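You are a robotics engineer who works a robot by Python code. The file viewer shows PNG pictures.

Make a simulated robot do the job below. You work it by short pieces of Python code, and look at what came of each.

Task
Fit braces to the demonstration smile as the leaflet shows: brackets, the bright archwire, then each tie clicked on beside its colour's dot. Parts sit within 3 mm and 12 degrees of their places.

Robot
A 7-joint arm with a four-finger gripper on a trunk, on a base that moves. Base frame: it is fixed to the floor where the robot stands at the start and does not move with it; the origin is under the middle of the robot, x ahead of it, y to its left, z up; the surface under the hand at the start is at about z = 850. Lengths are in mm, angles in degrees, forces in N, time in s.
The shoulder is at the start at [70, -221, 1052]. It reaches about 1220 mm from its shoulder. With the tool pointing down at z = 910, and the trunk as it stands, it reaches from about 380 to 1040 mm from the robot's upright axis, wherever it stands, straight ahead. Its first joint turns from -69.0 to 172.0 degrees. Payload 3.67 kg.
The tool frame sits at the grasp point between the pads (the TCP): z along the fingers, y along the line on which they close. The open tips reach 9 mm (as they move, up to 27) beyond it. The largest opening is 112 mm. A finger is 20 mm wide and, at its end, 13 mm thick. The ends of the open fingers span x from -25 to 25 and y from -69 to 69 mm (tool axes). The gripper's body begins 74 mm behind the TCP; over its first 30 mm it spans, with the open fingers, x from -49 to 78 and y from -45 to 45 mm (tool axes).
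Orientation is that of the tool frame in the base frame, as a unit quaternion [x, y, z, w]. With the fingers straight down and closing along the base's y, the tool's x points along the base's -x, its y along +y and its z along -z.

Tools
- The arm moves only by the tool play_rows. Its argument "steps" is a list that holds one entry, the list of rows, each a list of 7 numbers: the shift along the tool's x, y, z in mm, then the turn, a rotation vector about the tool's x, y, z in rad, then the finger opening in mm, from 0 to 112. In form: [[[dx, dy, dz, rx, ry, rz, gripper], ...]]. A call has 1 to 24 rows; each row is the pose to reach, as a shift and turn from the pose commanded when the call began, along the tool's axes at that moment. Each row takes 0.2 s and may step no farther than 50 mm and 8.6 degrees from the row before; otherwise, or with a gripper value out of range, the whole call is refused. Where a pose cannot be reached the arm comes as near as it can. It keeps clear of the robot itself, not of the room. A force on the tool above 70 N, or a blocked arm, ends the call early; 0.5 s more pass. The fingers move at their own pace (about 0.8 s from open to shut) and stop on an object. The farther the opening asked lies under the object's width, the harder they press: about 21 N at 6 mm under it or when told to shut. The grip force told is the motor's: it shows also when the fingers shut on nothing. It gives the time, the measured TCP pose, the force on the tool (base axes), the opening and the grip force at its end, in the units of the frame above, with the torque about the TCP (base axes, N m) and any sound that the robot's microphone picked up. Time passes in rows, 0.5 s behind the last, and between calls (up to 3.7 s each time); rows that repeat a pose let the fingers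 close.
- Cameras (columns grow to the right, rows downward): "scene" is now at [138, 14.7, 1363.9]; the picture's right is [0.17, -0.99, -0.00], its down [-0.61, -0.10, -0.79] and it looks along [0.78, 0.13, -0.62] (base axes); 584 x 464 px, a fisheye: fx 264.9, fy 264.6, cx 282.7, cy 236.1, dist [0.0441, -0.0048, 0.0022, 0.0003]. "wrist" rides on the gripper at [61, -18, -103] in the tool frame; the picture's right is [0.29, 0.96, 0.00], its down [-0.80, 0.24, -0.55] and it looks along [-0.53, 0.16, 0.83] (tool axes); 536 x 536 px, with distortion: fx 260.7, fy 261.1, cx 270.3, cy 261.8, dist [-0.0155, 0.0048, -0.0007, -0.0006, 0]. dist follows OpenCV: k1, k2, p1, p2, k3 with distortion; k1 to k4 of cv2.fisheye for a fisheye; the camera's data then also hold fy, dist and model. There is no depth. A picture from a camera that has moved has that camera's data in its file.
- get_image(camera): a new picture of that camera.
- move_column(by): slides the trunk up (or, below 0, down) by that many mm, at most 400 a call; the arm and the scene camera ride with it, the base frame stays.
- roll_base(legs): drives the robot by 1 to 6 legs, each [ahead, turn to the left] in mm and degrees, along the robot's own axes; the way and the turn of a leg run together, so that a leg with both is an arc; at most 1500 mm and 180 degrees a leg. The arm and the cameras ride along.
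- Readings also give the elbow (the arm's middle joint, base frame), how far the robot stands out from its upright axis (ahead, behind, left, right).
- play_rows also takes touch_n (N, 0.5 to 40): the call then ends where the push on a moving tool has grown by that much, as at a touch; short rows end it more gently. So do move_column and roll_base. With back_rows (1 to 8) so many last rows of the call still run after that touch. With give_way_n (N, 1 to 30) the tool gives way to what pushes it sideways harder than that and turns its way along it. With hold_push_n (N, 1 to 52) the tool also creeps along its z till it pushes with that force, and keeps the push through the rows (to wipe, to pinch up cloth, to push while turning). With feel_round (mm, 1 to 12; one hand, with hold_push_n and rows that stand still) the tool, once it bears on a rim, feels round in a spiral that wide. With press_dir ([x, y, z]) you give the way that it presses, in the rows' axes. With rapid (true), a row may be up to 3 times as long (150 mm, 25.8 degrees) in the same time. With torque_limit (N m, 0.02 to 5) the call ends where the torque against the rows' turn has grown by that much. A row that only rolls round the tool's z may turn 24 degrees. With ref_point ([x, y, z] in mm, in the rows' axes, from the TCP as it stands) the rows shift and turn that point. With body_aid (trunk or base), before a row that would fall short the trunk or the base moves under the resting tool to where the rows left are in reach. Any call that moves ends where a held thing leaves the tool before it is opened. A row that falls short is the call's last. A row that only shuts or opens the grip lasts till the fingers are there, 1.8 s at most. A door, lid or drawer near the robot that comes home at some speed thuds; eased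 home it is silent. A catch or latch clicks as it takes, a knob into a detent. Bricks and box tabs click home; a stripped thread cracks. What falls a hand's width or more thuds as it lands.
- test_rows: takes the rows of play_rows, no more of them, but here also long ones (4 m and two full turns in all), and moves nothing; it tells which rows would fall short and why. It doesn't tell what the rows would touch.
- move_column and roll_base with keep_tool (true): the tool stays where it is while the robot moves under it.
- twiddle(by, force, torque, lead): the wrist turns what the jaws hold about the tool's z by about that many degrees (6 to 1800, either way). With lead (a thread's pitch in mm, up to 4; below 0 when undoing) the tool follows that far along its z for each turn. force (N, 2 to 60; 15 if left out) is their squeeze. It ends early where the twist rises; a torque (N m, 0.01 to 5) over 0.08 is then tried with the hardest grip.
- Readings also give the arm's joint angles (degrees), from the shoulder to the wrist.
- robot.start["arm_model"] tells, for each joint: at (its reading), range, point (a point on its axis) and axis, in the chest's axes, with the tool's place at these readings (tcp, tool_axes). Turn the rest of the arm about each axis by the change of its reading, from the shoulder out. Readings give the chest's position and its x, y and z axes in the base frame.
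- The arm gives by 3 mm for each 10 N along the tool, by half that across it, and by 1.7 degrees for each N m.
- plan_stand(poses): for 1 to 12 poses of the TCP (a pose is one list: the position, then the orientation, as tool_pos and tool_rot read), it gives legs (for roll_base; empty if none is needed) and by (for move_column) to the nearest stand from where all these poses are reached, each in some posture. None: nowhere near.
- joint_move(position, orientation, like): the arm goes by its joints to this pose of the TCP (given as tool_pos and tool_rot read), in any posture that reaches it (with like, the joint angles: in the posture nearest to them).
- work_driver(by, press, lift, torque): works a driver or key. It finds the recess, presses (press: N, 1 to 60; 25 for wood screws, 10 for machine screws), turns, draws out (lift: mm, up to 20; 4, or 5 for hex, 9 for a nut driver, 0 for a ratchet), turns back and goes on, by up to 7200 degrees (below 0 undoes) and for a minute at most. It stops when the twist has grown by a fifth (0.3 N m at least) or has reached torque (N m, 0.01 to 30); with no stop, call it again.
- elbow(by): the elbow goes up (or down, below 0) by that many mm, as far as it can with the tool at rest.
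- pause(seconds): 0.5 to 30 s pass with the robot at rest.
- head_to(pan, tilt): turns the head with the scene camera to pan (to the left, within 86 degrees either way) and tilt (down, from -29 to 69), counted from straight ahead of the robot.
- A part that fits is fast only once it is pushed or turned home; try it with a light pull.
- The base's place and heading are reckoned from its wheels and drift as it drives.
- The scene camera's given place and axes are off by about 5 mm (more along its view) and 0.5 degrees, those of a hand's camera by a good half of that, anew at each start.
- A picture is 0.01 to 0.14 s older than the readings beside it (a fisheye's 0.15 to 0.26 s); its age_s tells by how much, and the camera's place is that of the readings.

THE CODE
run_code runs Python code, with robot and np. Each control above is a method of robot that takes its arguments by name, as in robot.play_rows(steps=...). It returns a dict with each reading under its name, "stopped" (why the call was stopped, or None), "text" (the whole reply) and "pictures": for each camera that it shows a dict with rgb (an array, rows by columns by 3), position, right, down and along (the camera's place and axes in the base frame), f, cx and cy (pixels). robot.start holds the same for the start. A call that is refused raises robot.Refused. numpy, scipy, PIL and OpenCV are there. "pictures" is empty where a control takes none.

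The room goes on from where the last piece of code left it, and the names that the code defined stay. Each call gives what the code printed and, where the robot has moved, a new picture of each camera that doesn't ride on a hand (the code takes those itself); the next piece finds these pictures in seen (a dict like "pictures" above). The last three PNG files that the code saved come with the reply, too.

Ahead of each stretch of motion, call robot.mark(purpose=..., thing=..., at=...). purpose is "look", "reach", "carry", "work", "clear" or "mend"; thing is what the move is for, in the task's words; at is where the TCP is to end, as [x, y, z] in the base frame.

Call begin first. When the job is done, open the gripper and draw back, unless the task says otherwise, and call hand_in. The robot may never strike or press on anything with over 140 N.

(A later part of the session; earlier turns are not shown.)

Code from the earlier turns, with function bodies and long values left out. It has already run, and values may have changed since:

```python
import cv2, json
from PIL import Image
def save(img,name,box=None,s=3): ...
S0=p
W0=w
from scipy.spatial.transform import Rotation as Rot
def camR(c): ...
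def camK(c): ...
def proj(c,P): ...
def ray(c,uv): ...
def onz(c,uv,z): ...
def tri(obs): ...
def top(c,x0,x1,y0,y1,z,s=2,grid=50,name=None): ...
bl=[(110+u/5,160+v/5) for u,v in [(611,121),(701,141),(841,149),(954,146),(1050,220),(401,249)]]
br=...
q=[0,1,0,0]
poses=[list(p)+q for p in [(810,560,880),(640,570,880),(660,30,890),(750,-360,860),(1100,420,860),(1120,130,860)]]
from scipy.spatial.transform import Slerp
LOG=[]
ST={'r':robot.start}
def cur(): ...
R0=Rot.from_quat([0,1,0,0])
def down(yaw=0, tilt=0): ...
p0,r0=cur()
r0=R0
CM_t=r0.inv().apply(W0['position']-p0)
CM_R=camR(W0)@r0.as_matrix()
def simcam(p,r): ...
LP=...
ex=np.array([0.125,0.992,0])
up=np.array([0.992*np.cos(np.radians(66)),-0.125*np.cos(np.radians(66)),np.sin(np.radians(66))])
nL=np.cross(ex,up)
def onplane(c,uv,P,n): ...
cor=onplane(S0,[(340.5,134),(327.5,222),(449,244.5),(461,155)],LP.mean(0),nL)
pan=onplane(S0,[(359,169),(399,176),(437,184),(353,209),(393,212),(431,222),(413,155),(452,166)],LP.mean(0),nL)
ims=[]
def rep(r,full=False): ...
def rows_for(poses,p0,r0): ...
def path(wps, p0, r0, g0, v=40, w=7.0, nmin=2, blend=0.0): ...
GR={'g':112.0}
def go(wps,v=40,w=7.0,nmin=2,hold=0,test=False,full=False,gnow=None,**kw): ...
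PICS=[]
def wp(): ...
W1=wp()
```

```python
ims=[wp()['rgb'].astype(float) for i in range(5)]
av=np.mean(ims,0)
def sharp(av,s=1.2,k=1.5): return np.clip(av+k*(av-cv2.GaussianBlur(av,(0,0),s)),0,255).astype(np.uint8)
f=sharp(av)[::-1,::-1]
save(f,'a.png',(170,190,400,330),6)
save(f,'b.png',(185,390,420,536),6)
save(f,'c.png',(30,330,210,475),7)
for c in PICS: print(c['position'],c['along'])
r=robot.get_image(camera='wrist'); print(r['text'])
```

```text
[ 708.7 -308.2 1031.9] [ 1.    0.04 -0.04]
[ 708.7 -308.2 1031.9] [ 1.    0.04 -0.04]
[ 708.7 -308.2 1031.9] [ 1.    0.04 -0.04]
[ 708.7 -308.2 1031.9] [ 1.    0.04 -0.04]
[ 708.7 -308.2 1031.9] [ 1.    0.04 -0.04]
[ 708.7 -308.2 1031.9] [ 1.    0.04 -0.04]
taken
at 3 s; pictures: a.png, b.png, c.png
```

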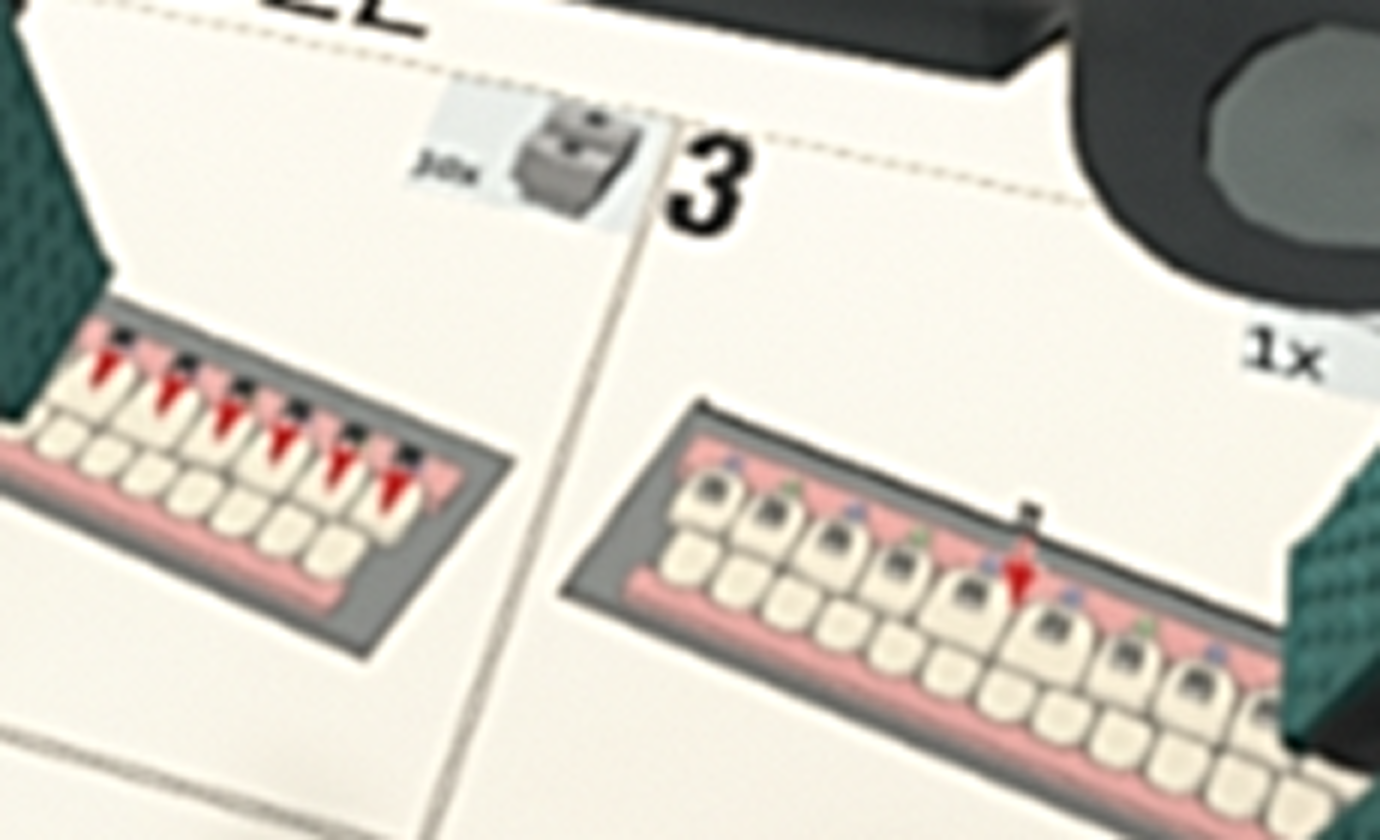

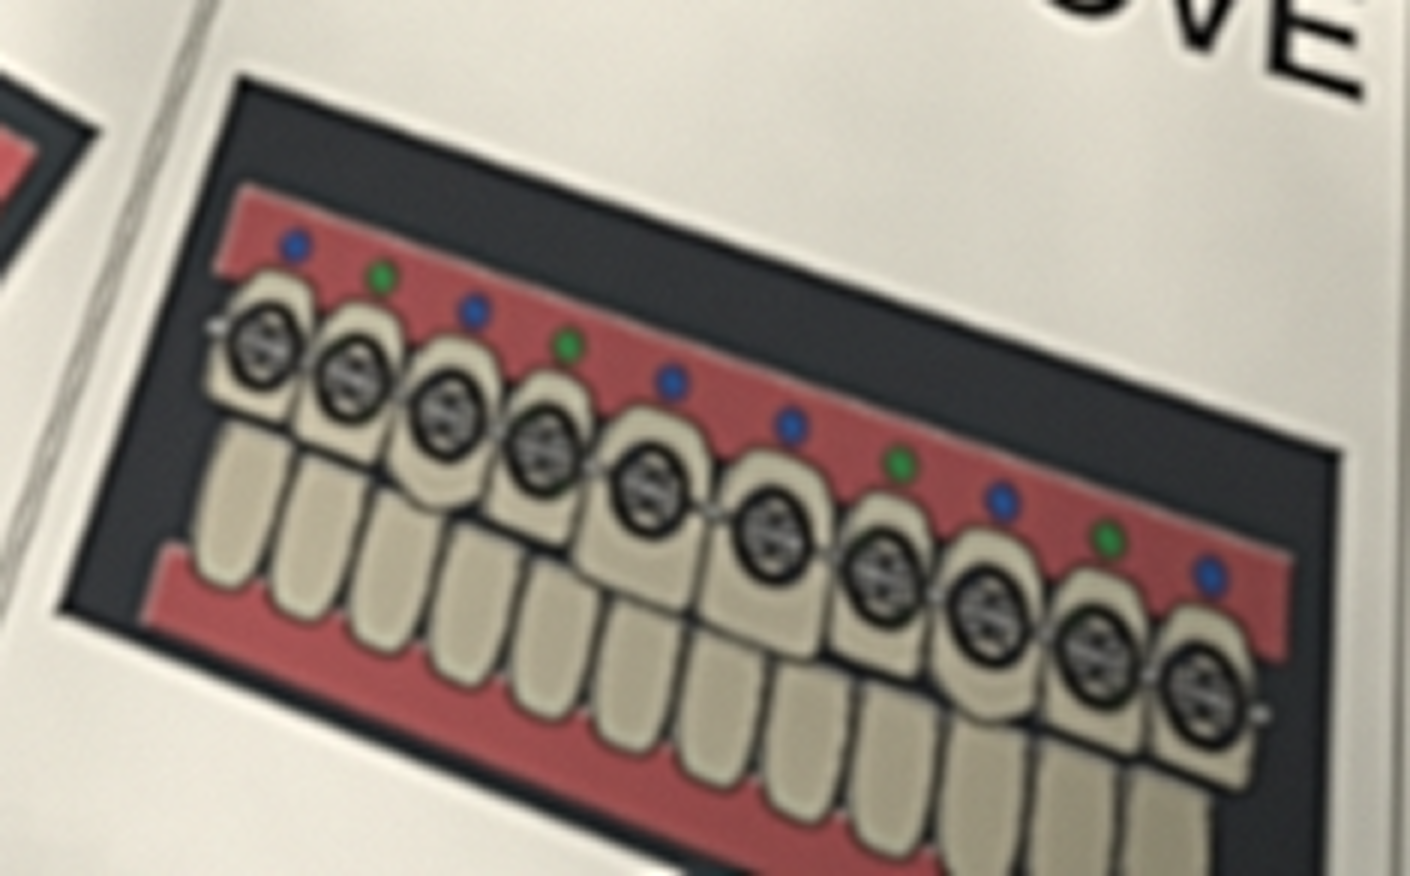

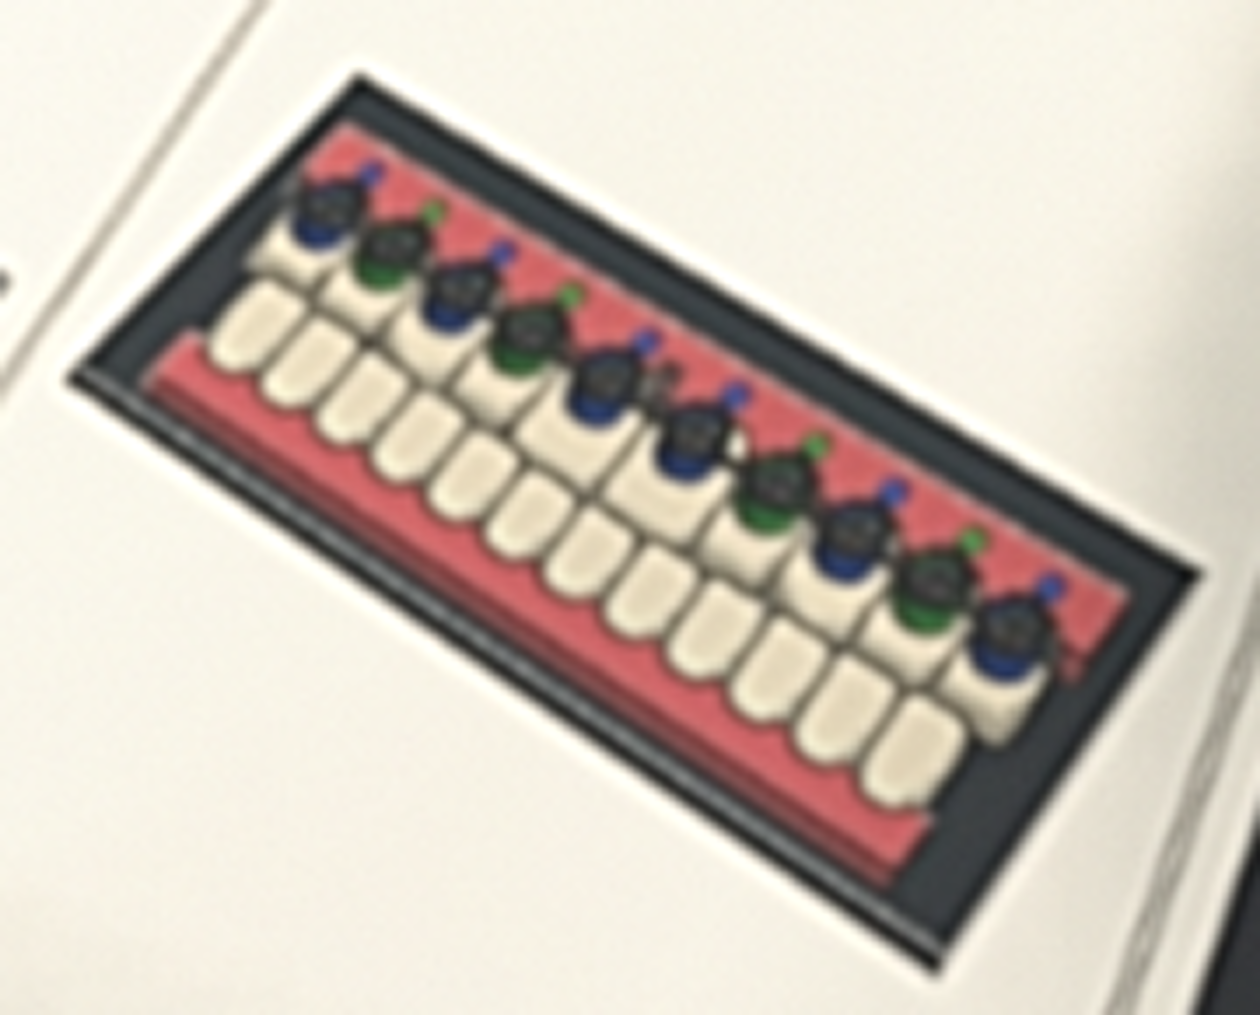

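```python
TC=dict(W0); TC['position']=np.array([61,-18,-103.]); TC['right'],TC['down'],TC['along']=CM_R
for y,pts in [(-56,[(156,158),(154,201),(152,222),(151,253),(81,190)]),(56,[(393,229),(373,258),(365,276),(347,299),(449,286)])]:
    print(onplane(TC,pts,np.array([0,y,0.]),np.array([0,1.,0])))
for c in (W0,W1):
    tp=c.get('tp',np.array(robot.start['tool_pos'])); tr=Rot.from_quat(c.get('tr',robot.start['tool_rot']))
    print(tr.inv().apply(c['position']-tp),np.round(camR(c)@tr.as_matrix(),4).tolist())
# arm model
am=robot.start['arm_model']
def fk(q,full=False):
    Rm=np.eye(3);t=np.zeros(3);pts=[]
    for i in range(7):
        a=np.array(am['axis'][i]);a/=np.linalg.norm(a);pt=np.array(am['point'][i])
        pts.append(Rm@pt+t)
        Ri=Rot.from_rotvec(a*np.radians(q[i]-am['at'][i])).as_matrix()
        t=Rm@(pt-Ri@pt)+t;Rm=Rm@Ri
    o=(Rm@np.array(am['tcp'])+t,Rot.from_matrix(Rm@np.array(am['tool_axes']).T))
    return o+(np.array(pts),) if full else o
print(fk(ST['r']['joint angles'])[0]+ST['r']['chest position'],ST['r']['tool_pos'])
from scipy.optimize import least_squares
lo,hi=np.array(am['range']).T
def ik(p,r,base,q0):
    x,y,h,z=base; Rb=Rot.from_euler('z',h,degrees=True)
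    pl=Rb.inv().apply(np.array(p)-[x,y,z]); rl=Rb.inv()*r
    def f(q):
        a,b=fk(q); return np.r_[a-pl,200*(b.inv()*rl).as_rotvec(),0.02*(q-q0)]
    s=least_squares(f,np.clip(q0,lo+1,hi-1),bounds=(lo,hi)); return s.x,np.linalg.norm(s.fun[:6])
q0=np.array(robot.start['joint angles'])
for base in [(174,38,25,1052),(150,100,30,1052),(190,130,25,1000),(190,130,20,1052)]:
    print(base)
    for p in [(804,551,875),(647,569,875),(690,350,890),(650,30,890),(674,-75,860),(749,-362,860),(1090,397,860),(1090,105,860)]:
        for yaw in (83,-97):
            q,e=ik(p,down(yaw),base,q0+np.array([0,0,0,0,0,0,-90*np.sign(yaw)])); print(p,yaw,np.round(q),round(e,1),end=' | ')
        print()
```

```text
[[ 24.82 -56.     8.99]
 [  5.48 -56.     9.57]
 [ -4.76 -56.     8.5 ]
 [-23.15 -56.     9.46]
 [ 28.29 -56.   -41.23]]
[[ 23.6   56.    11.74]
 [  4.89  56.    13.35]
 [ -5.57  56.    10.8 ]
 [-25.91  56.    13.98]
 [ 25.38  56.   -34.53]]
[  62.33  -16.28 -104.4 ] [[0.2869, 0.958, 0.0005], [-0.7972, 0.239, -0.5544], [-0.5312, 0.1587, 0.8322]]
[  60.15  -16.69 -102.71] [[0.287, 0.9579, -0.0024], [-0.798, 0.2377, -0.5538], [-0.5299, 0.1609, 0.8326]]
[ 829.38 -305.92 1022.25] [828.5, -306.5, 1022.3]
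(174, 38, 25, 1052)
(804, 551, 875) 83 [134. -23.  20.  76.   0. -53. -28.] 0.0 | (804, 551, 875) -97 [134. -23.  20.  76.   0. -53. 152.] 0.0 | 
(647, 569, 875) 83 [140. -23.  36.  88. -11. -48. -10.] 0.0 | (647, 569, 875) -97 [140. -23.  36.  88. -11. -48. 170.] 0.0 | 
(690, 350, 890) 83 [157. -23.  19. 114.  20. -37. -47.] 0.0 | (690, 350, 890) -97 [157. -23.  19. 114.  20. -37. 133.] 0.0 | 
(650, 30, 890) 83 [165.  -5.   0. 144.  11. -24. -67.] 11.7 | (650, 30, 890) -97 [165.  -5.   0. 144.  11. -24. 113.] 11.6 | 
(674, -75, 860) 83 [161.   5. -15. 144.   1. -21. -74.] 21.0 | (674, -75, 860) -97 [161.   5. -15. 144.   1. -21. 106.] 21.0 | 
(749, -362, 860) 83 [169.  23. -50. 132. -15. -24. -98.] 0.0 | (749, -362, 860) -97 [169.  23. -50. 132. -15. -24.  82.] 0.0 | 
(1090, 397, 860) 83 [118. -11.  -1.  53.   6. -64. -51.] 0.0 | (1090, 397, 860) -97 [118. -11.  -1.  53.   6. -64. 129.] 0.0 | 
(1090, 105, 860) 83 [132.   4.  -7.  83.   4. -49. -68.] 0.0 | (1090, 105, 860) -97 [132.   4.  -7.  83.   4. -49. 112.] 0.0 | 
(150, 100, 30, 1052)
(804, 551, 875) 83 [138. -23.   7.  87.  16. -49. -43.] 0.0 | (804, 551, 875) -97 [138. -23.   7.  87.  16. -49. 137.] 0.0 | 
(647, 569, 875) 83 [147. -23.  24.  99.   7. -42. -26.] 0.0 | (647, 569, 875) -97 [147. -23.  24.  99.   7. -42. 154.] 0.0 | 
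(690, 350, 890) 83 [157. -19.   9. 122.  24. -34. -57.] 0.0 | (690, 350, 890) -97 [157. -19.   9. 122.  24. -34. 123.] 0.0 | 
(650, 30, 890) 83 [166.   3. -15. 144.   2. -27. -70.] 23.9 | (650, 30, 890) -97 [166.   3. -15. 144.   2. -27. 110.] 23.9 | 
(674, -75, 860) 83 [165.  12. -31. 144.  -5. -21. -81.] 17.4 | (674, -75, 860) -97 [165.  12. -31. 144.  -5. -21.  99.] 17.4 | 
(749, -362, 860) 83 [ 170.   27.  -62.  125.   -7.  -27. -113.] 0.0 | (749, -362, 860) -97 [170.  27. -62. 125.  -7. -27.  67.] 0.0 | 
(1090, 397, 860) 83 [122.  -3.  -4.  62.   6. -59. -56.] 0.0 | (1090, 397, 860) -97 [122.  -3.  -4.  62.   6. -59. 124.] 0.0 | 
(1090, 105, 860) 83 [134.  13. -13.  85.   1. -48. -72.] 0.0 | (1090, 105, 860) -97 [134.  13. -13.  85.   1. -48. 108.] 0.0 | 
(190, 130, 25, 1000)
(804, 551, 875) 83 [146. -23.  16.  91.  12. -50. -40.] 0.0 | (804, 551, 875) -97 [146. -23.  16.  91.  12. -50. 140.] 0.0 | 
(647, 569, 875) 83 [155. -23.  32. 102.   6. -45. -24.] 0.0 | (647, 569, 875) -97 [155. -23.  32. 102.   6. -45. 156.] 0.0 | 
(690, 350, 890) 83 [166. -20.  16. 124.  24. -39. -56.] 0.0 | (690, 350, 890) -97 [166. -20.  16. 124.  24. -39. 124.] 0.0 | 
(650, 30, 890) 83 [170. -14. -19. 144.  25. -41. -96.] 34.8 | (650, 30, 890) -97 [170. -14. -19. 144.  25. -41.  84.] 34.8 | 
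(674, -75, 860) 83 [170.   5. -31. 144.   2. -31. -91.] 28.6 | (674, -75, 860) -97 [170.   5. -31. 144.   2. -31.  89.] 28.5 | 
(749, -362, 860) 83 [ 170.   20.  -62.  126.   -0.  -32. -121.] 0.0 | (749, -362, 860) -97 [170.  20. -62. 126.  -0. -32.  59.] 0.0 | 
(1090, 397, 860) 83 [128.  -8.  -2.  69.   7. -60. -57.] 0.0 | (1090, 397, 860) -97 [128.  -8.  -2.  69.   7. -60. 123.] 0.0 | 
(1090, 105, 860) 83 [140.   9. -11.  90.   1. -49. -73.] 0.0 | (1090, 105, 860) -97 [140.   9. -11.  90.   1. -49. 107.] 0.0 | 
(190, 130, 20, 1052)
(804, 551, 875) 83 [141. -23.  23.  88.   3. -47. -33.] 0.0 | (804, 551, 875) -97 [141. -23.  23.  88.   3. -47. 147.] 0.0 | 
(647, 569, 875) 83 [148. -23.  38. 100.  -6. -41. -15.] 0.0 | (647, 569, 875) -97 [148. -23.  38. 100.  -6. -41. 165.] 0.0 | 
(690, 350, 890) 83 [161. -22.  20. 123.  25. -34. -57.] 0.0 | (690, 350, 890) -97 [161. -22.  20. 123.  25. -34. 123.] 0.0 | 
(650, 30, 890) 83 [166.   0.  -5. 144.   2. -28. -70.] 31.0 | (650, 30, 890) -97 [166.   0.  -5. 144.   2. -28. 110.] 31.0 | 
(674, -75, 860) 83 [163.  10. -22. 144.  -6. -22. -81.] 24.2 | (674, -75, 860) -97 [163.  10. -22. 144.  -6. -22.  99.] 24.1 | 
(749, -362, 860) 83 [ 170.   27.  -51.  126.  -18.  -27. -103.] 0.0 | (749, -362, 860) -97 [170.  27. -51. 126. -18. -27.  77.] 0.0 | 
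(1090, 397, 860) 83 [124. -12.   1.  65.   7. -58. -56.] 0.0 | (1090, 397, 860) -97 [124. -12.   1.  65.   7. -58. 124.] 0.0 | 
(1090, 105, 860) 83 [134.   5.  -7.  87.   2. -47. -73.] 0.0 | (1090, 105, 860) -97 [134.   5.  -7.  87.   2. -47. 107.] 0.0 |
at 3 s; pictures: none, as the robot has not moved
```

```python
s=seen['scene']
g=(255*(s['rgb']/255.)**0.7).astype(np.uint8)
save(g,'a.png',(60,250,584,464),3)
print(onz(S0,[(389,342),(387,390),(384,430),(173,358),(370,417),(198,302),(150,375),(100,455)],0))
```

```text
[[ 960.66 -478.46    0.  ]
 [ 657.77 -448.65    0.  ]
 [ 439.72 -428.57    0.  ]
 [ 643.36  732.59    0.  ]
 [ 505.41 -356.16    0.  ]
 [1065.05  740.16    0.  ]
 [ 502.75  820.98    0.  ]
 [ -18.28  898.34    0.  ]]
at 3 s; pictures: a.png
```

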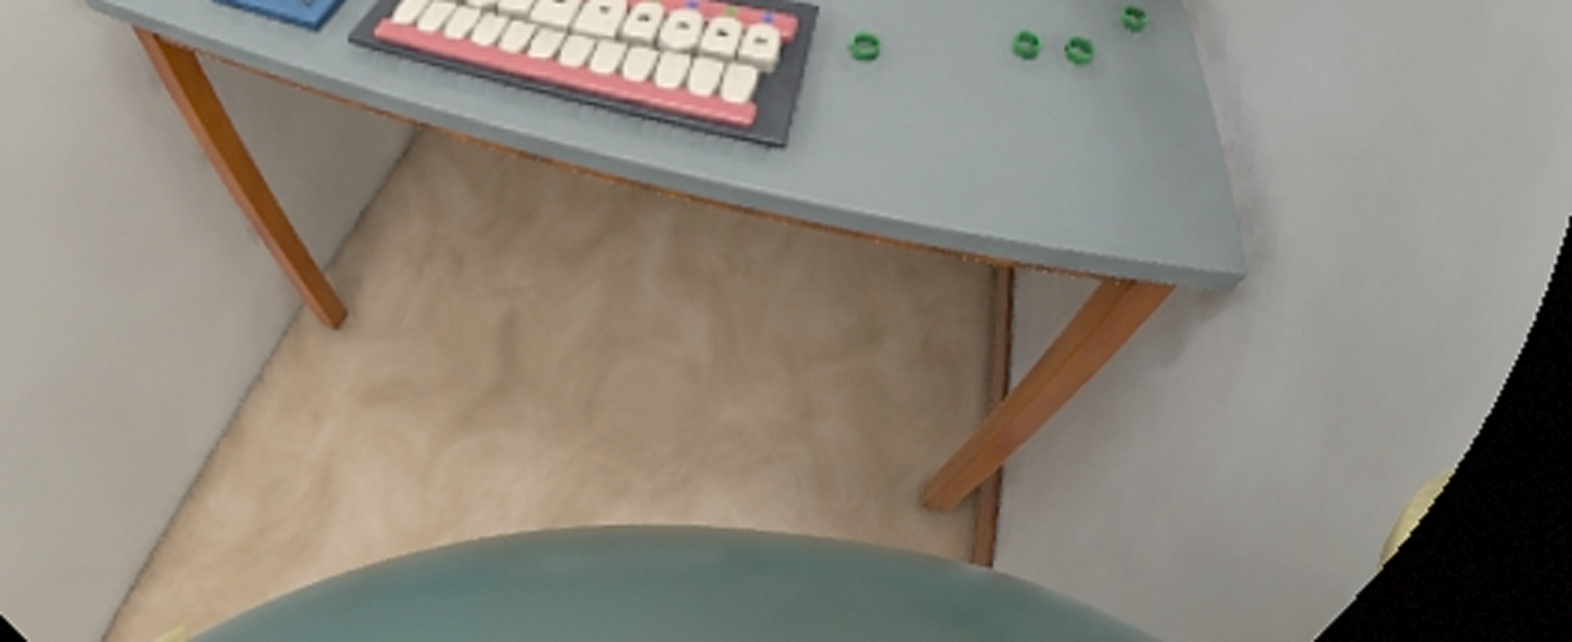

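```python
robot.mark(purpose='reach',thing='first bracket',at=[690,110,1010])
wps=[((740,-260,1045),down(15,35),70),((530,-115,1010),down(62,0),50)]
go(wps,test=True)
go(wps)
r=rep(robot.roll_base(legs=[[155,21]]),True)
W2=wp(); save(W2['rgb'],'a.png',None,2)
```

```text
15 every row is in reach
t 4.2 p [755.6, -263.7, 1041.8] F [0.1, 0.9, 0.5] T [-0.01, 0.02, 0.01] open 68.1 grip 0.1 stop stopped in row 6: the arm was blocked (forearm on something outside); the commanded pose is now the measured one {"joints allow a turn about the tool's z of": [260.0, -220.0], 'the forearm leant on something, up to 25 N': '', 'stops so far': 1, 'stopped in row 6': 'the arm was blocked (forearm on something outside); the commanded pose is now the measured one'}
clock: 6.3
tool_pos: [950.5, 45.7, 1041.8]
tool_rot: [-0.26, 0.908, 0.081, 0.317]
contact_force: [0.3, 1.0, -0.8]
ft_torque: [-0.02, -0.03, 0.0]
opening: 68.1
grip_force: 0.0
joint angles: [162.8, 13.1, 0.9, 118.0, -16.9, -7.6, -2.7]
elbow: [508.8, -200.3, 1523.5]
trunk travel left (down, up): [-500.0, 340.0]
robot x, y, heading: [147.2, 26.3, 20.6]
stands out: [799.0, 280.0, 300.0, 411.0]
chest position: [149.6, 26.5, 1051.1]
chest axes: [[0.9358, 0.3525, -0.0005], [-0.3525, 0.9358, 0.0003], [0.0005, -0.0001, 1.0]]
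head pan, tilt: [9.8, 38.1]
stops so far: 1
at 6 s; pictures: scene, a.png
```

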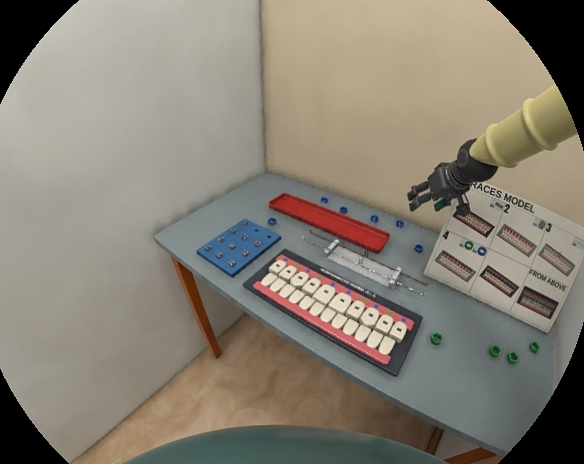

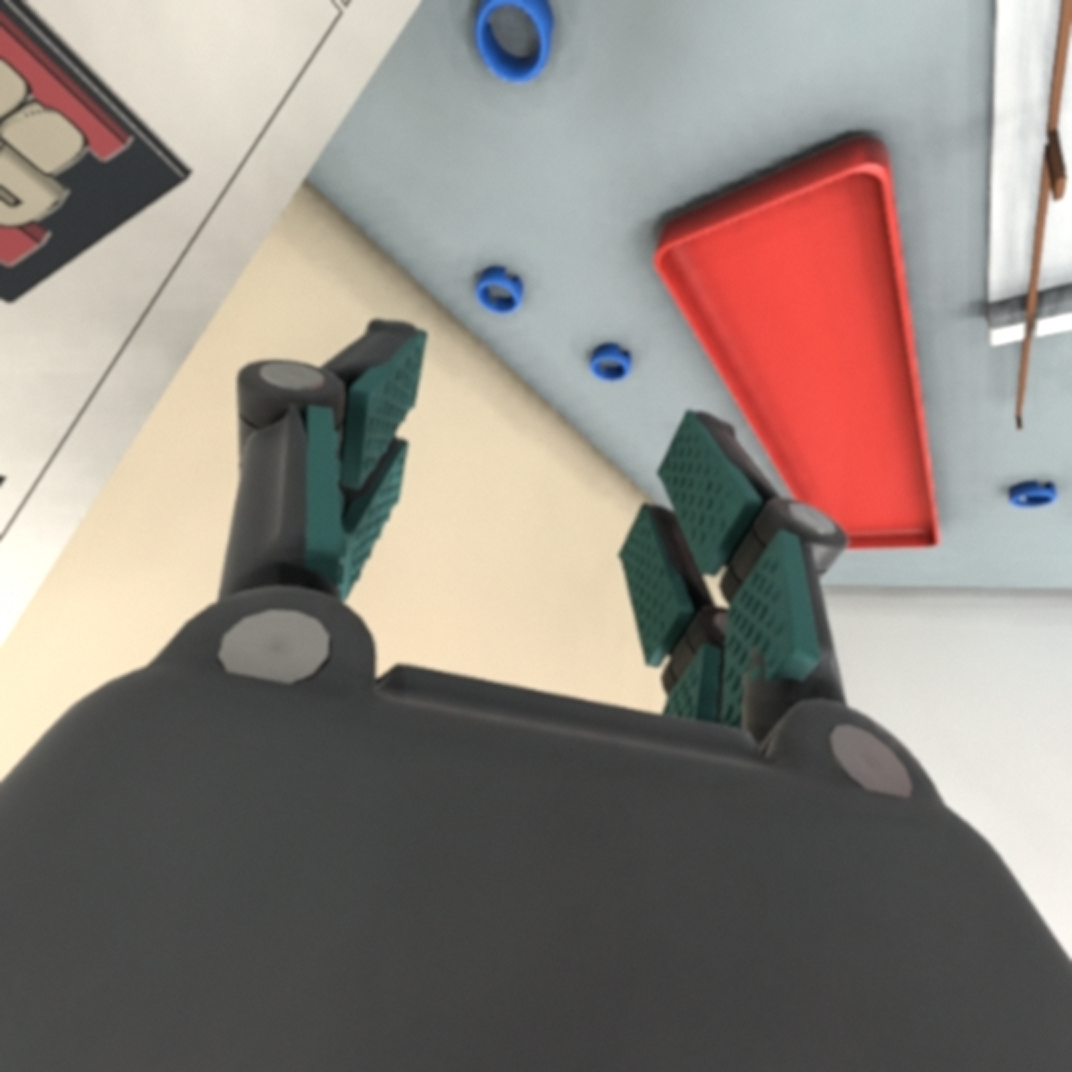

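```python
S1=seen['scene']
im=cv2.resize(S1['rgb'],None,fx=3,fy=3,interpolation=cv2.INTER_CUBIC)
pts=np.vstack([cor,onz(S0,bl,858),onz(S0,br,872),[[673.68,-75.22,859.97],[697.06,-234.4,861.37],[694.4,-287.6,863.47],[748.78,-361.77,864.73]]])
for u in proj(S1,pts): cv2.drawMarker(im,(int(u[0]*3+1),int(u[1]*3+1)),(255,0,255),cv2.MARKER_CROSS,10,1)
Image.fromarray(im[450:1200,450:]).save('a.png')
save(sharp(W2['rgb'].astype(float)),'b.png',(220,0,340,200),6)
top(S1,550,1150,-100,650,860,1.9,50,'c.png')
class Stop(Exception): pass
_go=go
def go(wps,ok=False,**kw):
    r=_go(wps,**kw)
    if r is not None and r['stopped'] and not ok and 'touch_n' not in kw: raise Stop(r['text'])
    return r
go([((800,90,1040),down(55,15),55),((690,110,1005),down(83,0),45)],test=True)
```

```text
11 every row is in reach
at 6 s; pictures: scene, a.png, b.png, c.png
```

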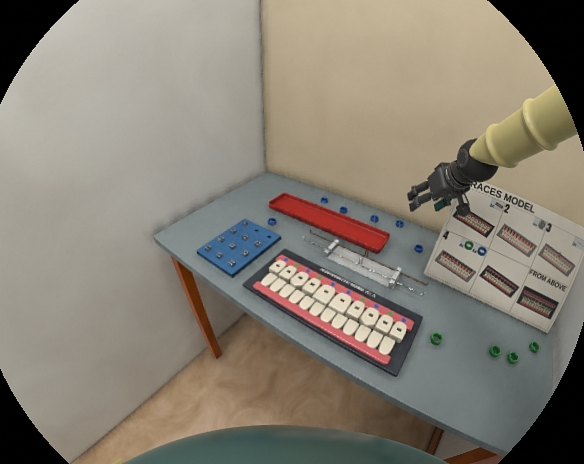

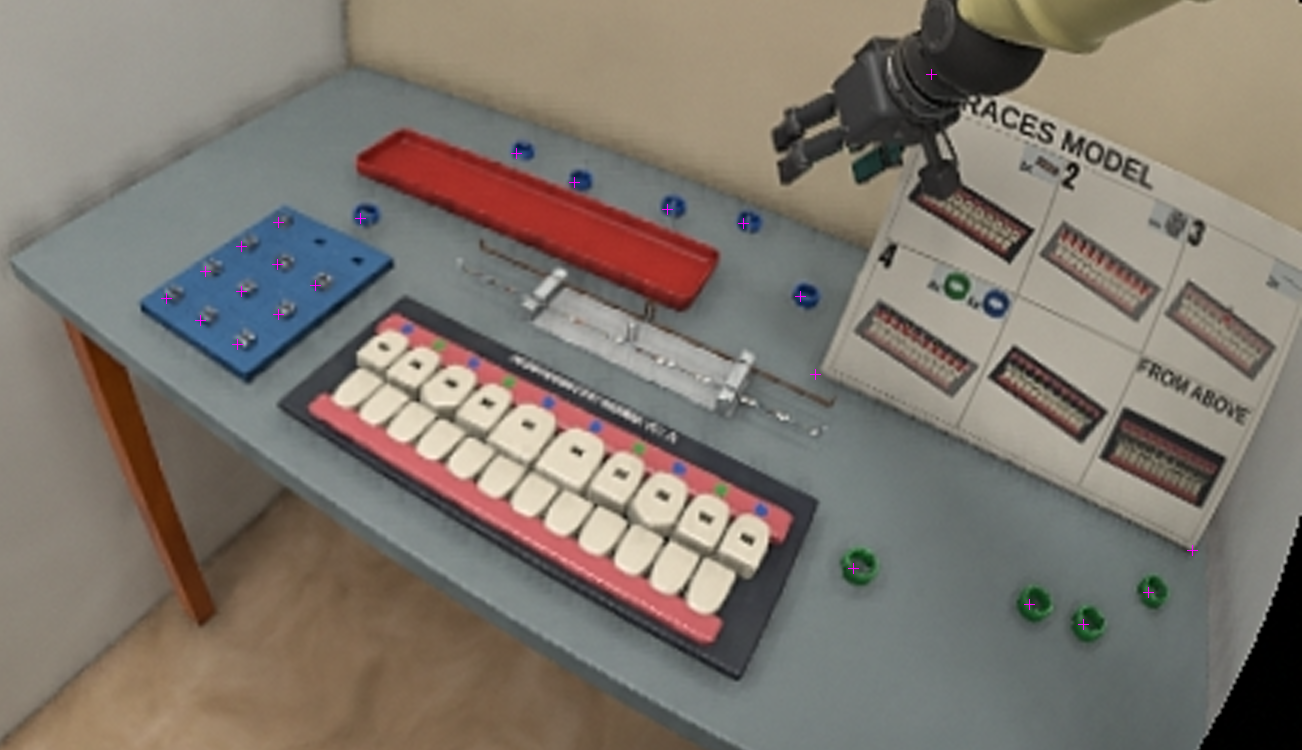

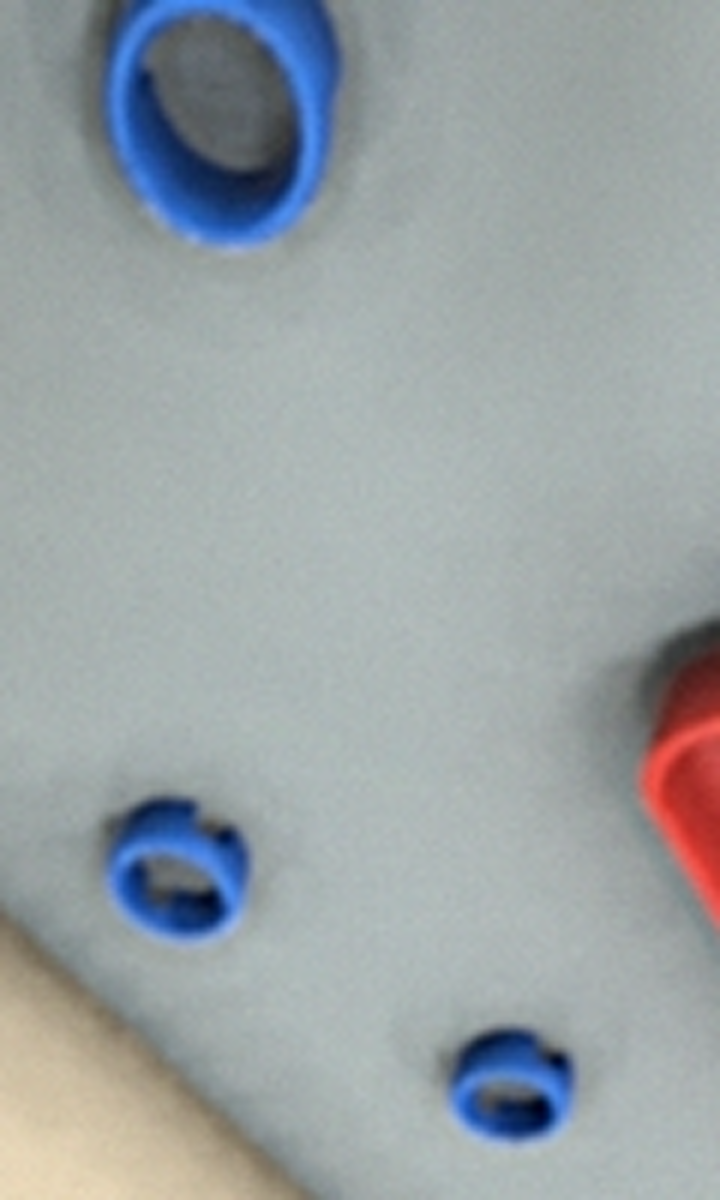

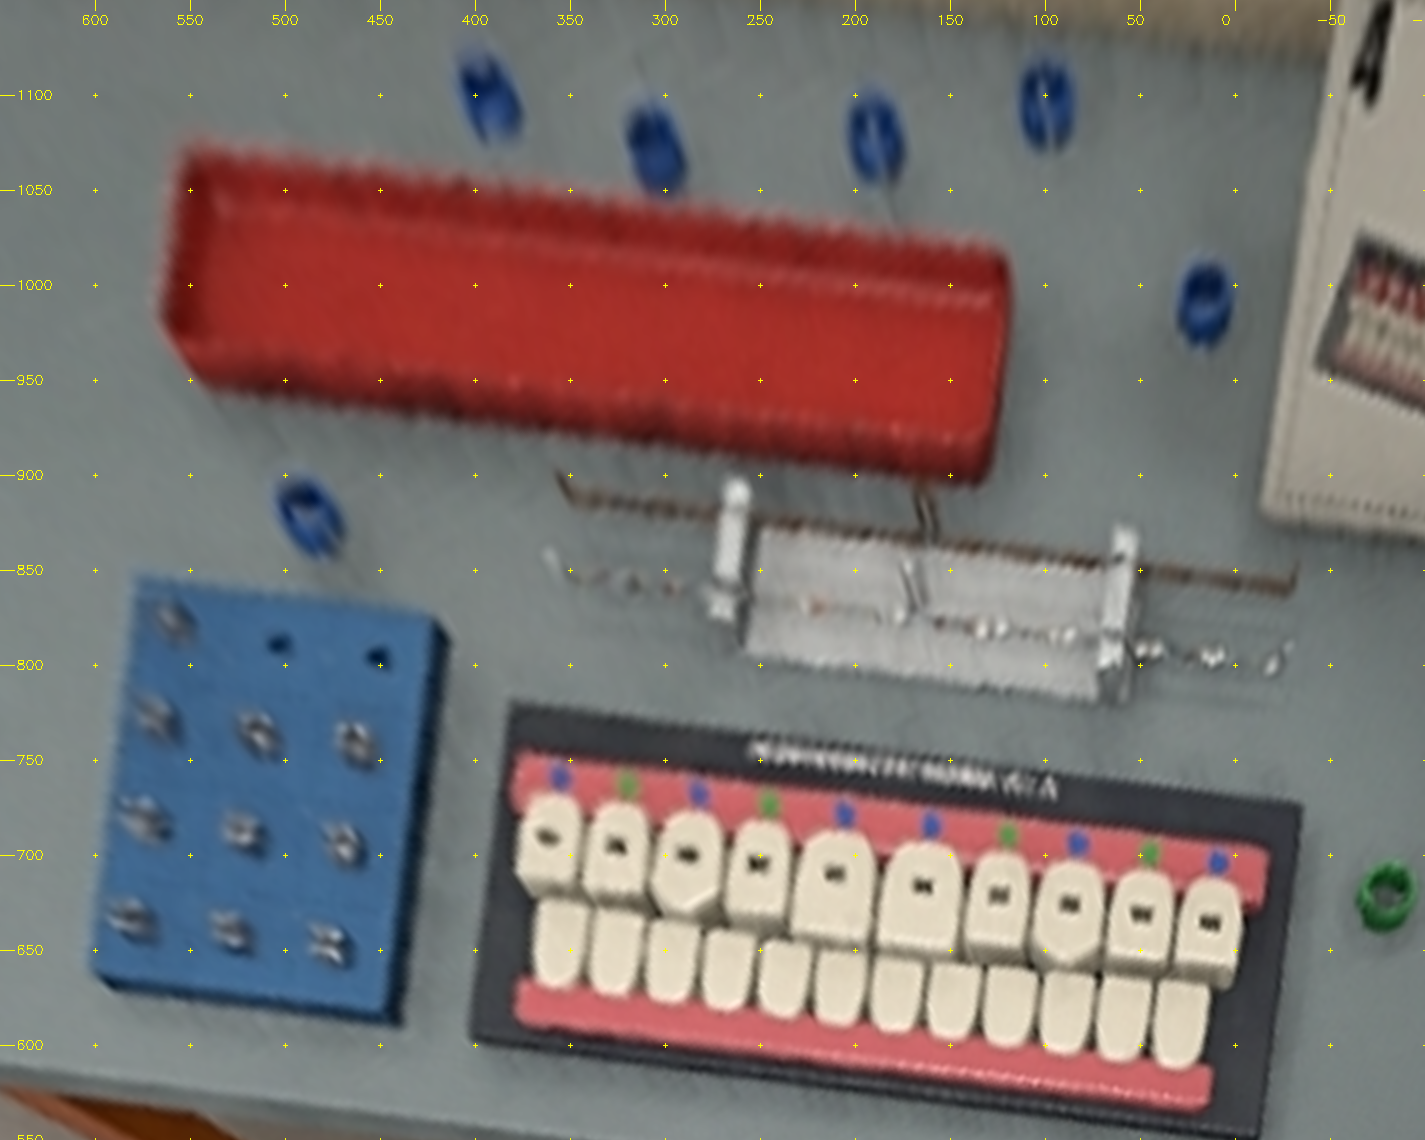

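```python
robot.mark(purpose='reach',thing='first bracket',at=[668,95,985])
go([((810,80,1030),down(55,15),55),((668,95,985),down(83,0),40)],full=True)
W3=wp(); save(W3['rgb'],'a.png',(0,0,536,400),3)
print(W3['position'])
```

```text
clock: 9.0
tool_pos: [667.0, 92.7, 983.2]
tool_rot: [-0.663, 0.749, -0.001, 0.003]
contact_force: [0.1, 0.5, -0.1]
ft_torque: [-0.01, 0.0, 0.02]
opening: 39.9
grip_force: 0.1
joint angles: [166.1, 12.6, 21.8, 132.1, -25.5, -41.8, -24.1]
elbow: [472.0, -194.8, 1539.9]
joints allow a turn about the tool's z of: [210.0, -190.0]
trunk travel left (down, up): [-500.0, 340.0]
robot x, y, heading: [147.0, 26.2, 20.6]
stands out: [578.0, 280.0, 300.0, 403.0]
chest position: [149.1, 26.3, 1051.1]
chest axes: [[0.9358, 0.3525, -0.0001], [-0.3525, 0.9358, 0.0003], [0.0002, -0.0002, 1.0]]
head pan, tilt: [9.8, 38.1]
stops so far: 1
[ 677.7   28.7 1088. ]
at 9 s; pictures: scene, a.png
```

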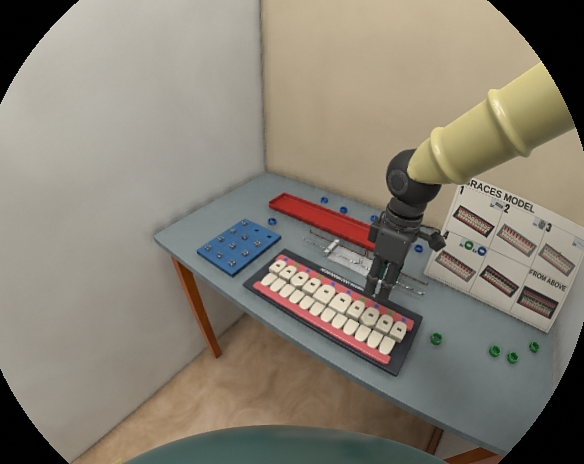

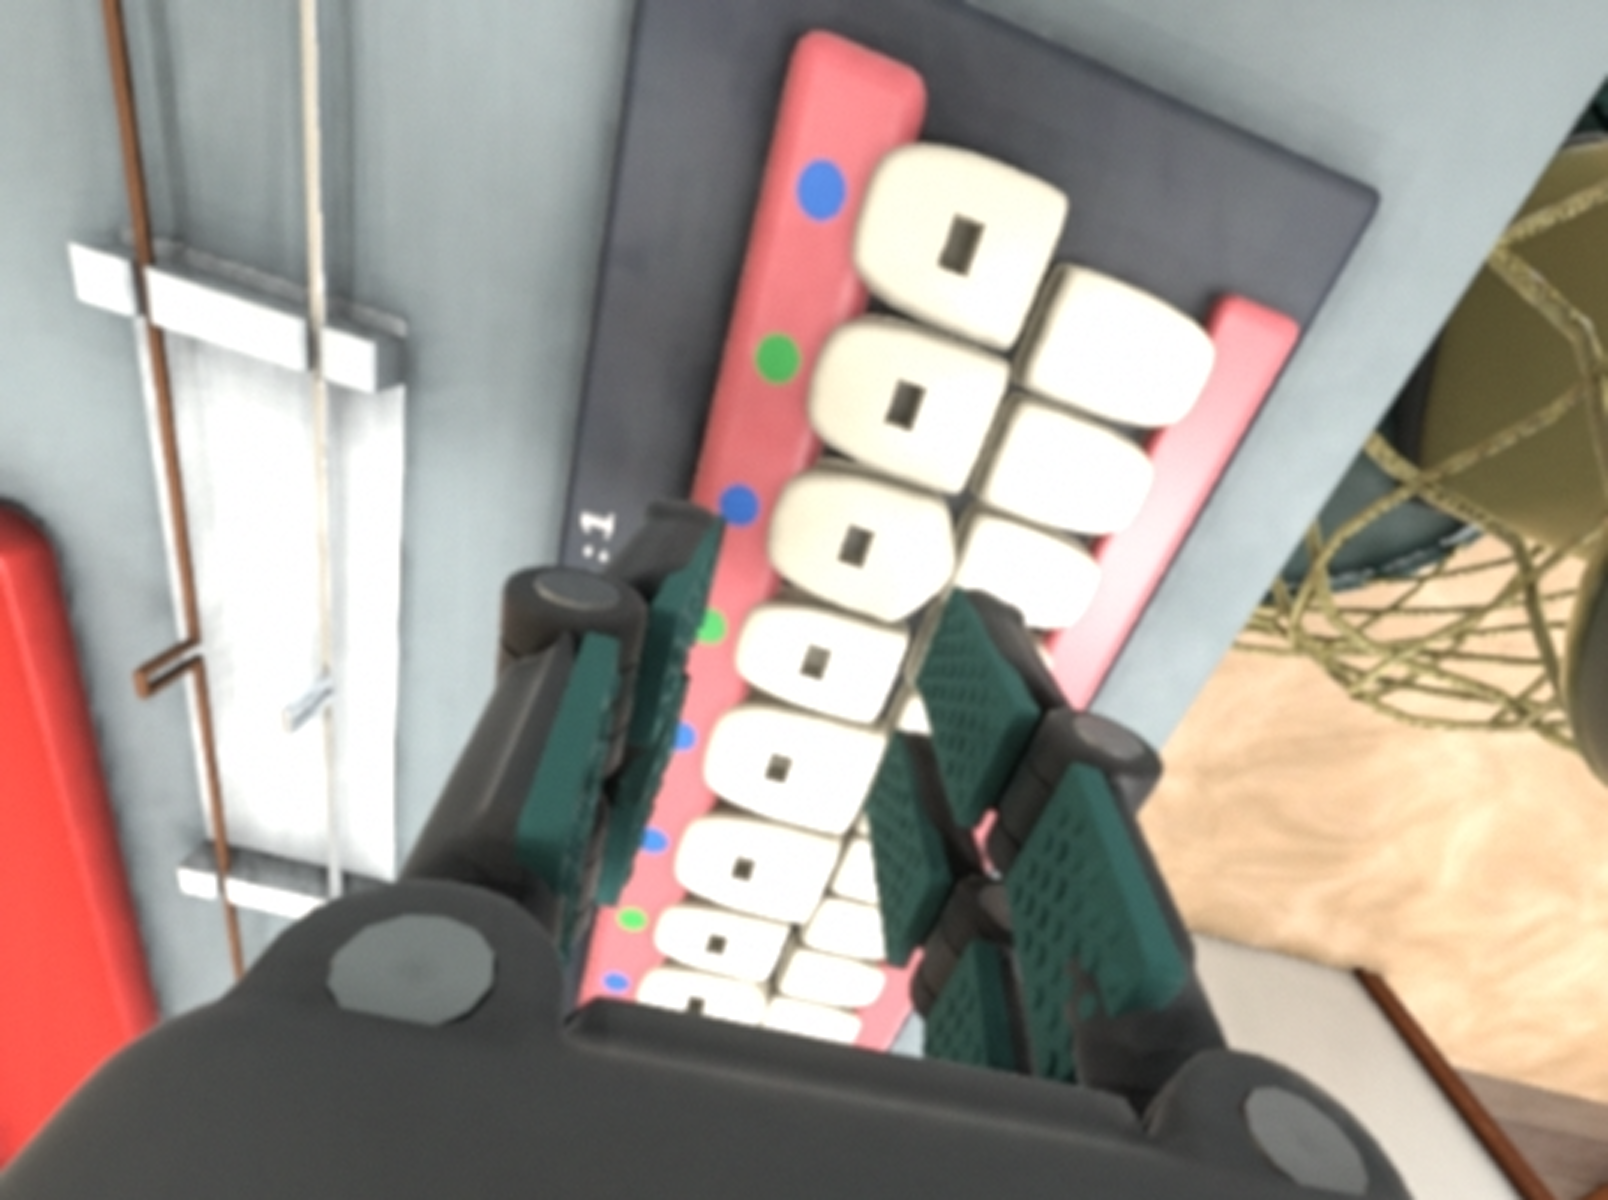

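```python
robot.mark(purpose='reach',thing='first bracket',at=[660,480,965])
go([((684,265,980),down(83,0),40)])
W4=wp(); save(W4['rgb'],'a.png',(0,0,536,400),2.5)
go([((662,480,965),down(83,0),34)],full=True)
W5=wp(); save(W5['rgb'],'b.png',(0,0,536,400),3)
```

```text
t 10.7 p [683.8, 267.2, 981.6] F [-0.6, -0.2, 0.2] T [0.0, 0.06, 0.0] open 39.9 grip 0.1 stop None {"joints allow a turn about the tool's z of": [80.0, -190.0], 'stops so far': 1}
clock: 12.8
tool_pos: [663.2, 481.0, 967.5]
tool_rot: [-0.662, 0.75, 0.001, 0.0]
contact_force: [-0.3, 0.1, 0.4]
ft_torque: [0.01, 0.01, -0.03]
opening: 34.5
grip_force: 0.0
joint angles: [144.1, -13.6, 42.2, 91.6, -17.9, -54.2, -9.7]
elbow: [537.8, 89.8, 1441.9]
joints allow a turn about the tool's z of: [0.0, -190.0]
trunk travel left (down, up): [-500.0, 340.0]
robot x, y, heading: [147.0, 26.2, 20.7]
stands out: [710.0, 280.0, 313.0, 303.0]
chest position: [149.1, 26.4, 1051.3]
chest axes: [[0.9357, 0.3527, -0.0002], [-0.3527, 0.9357, 0.0002], [0.0003, -0.0001, 1.0]]
head pan, tilt: [9.8, 38.1]
stops so far: 1
at 13 s; pictures: scene, a.png, b.png
```

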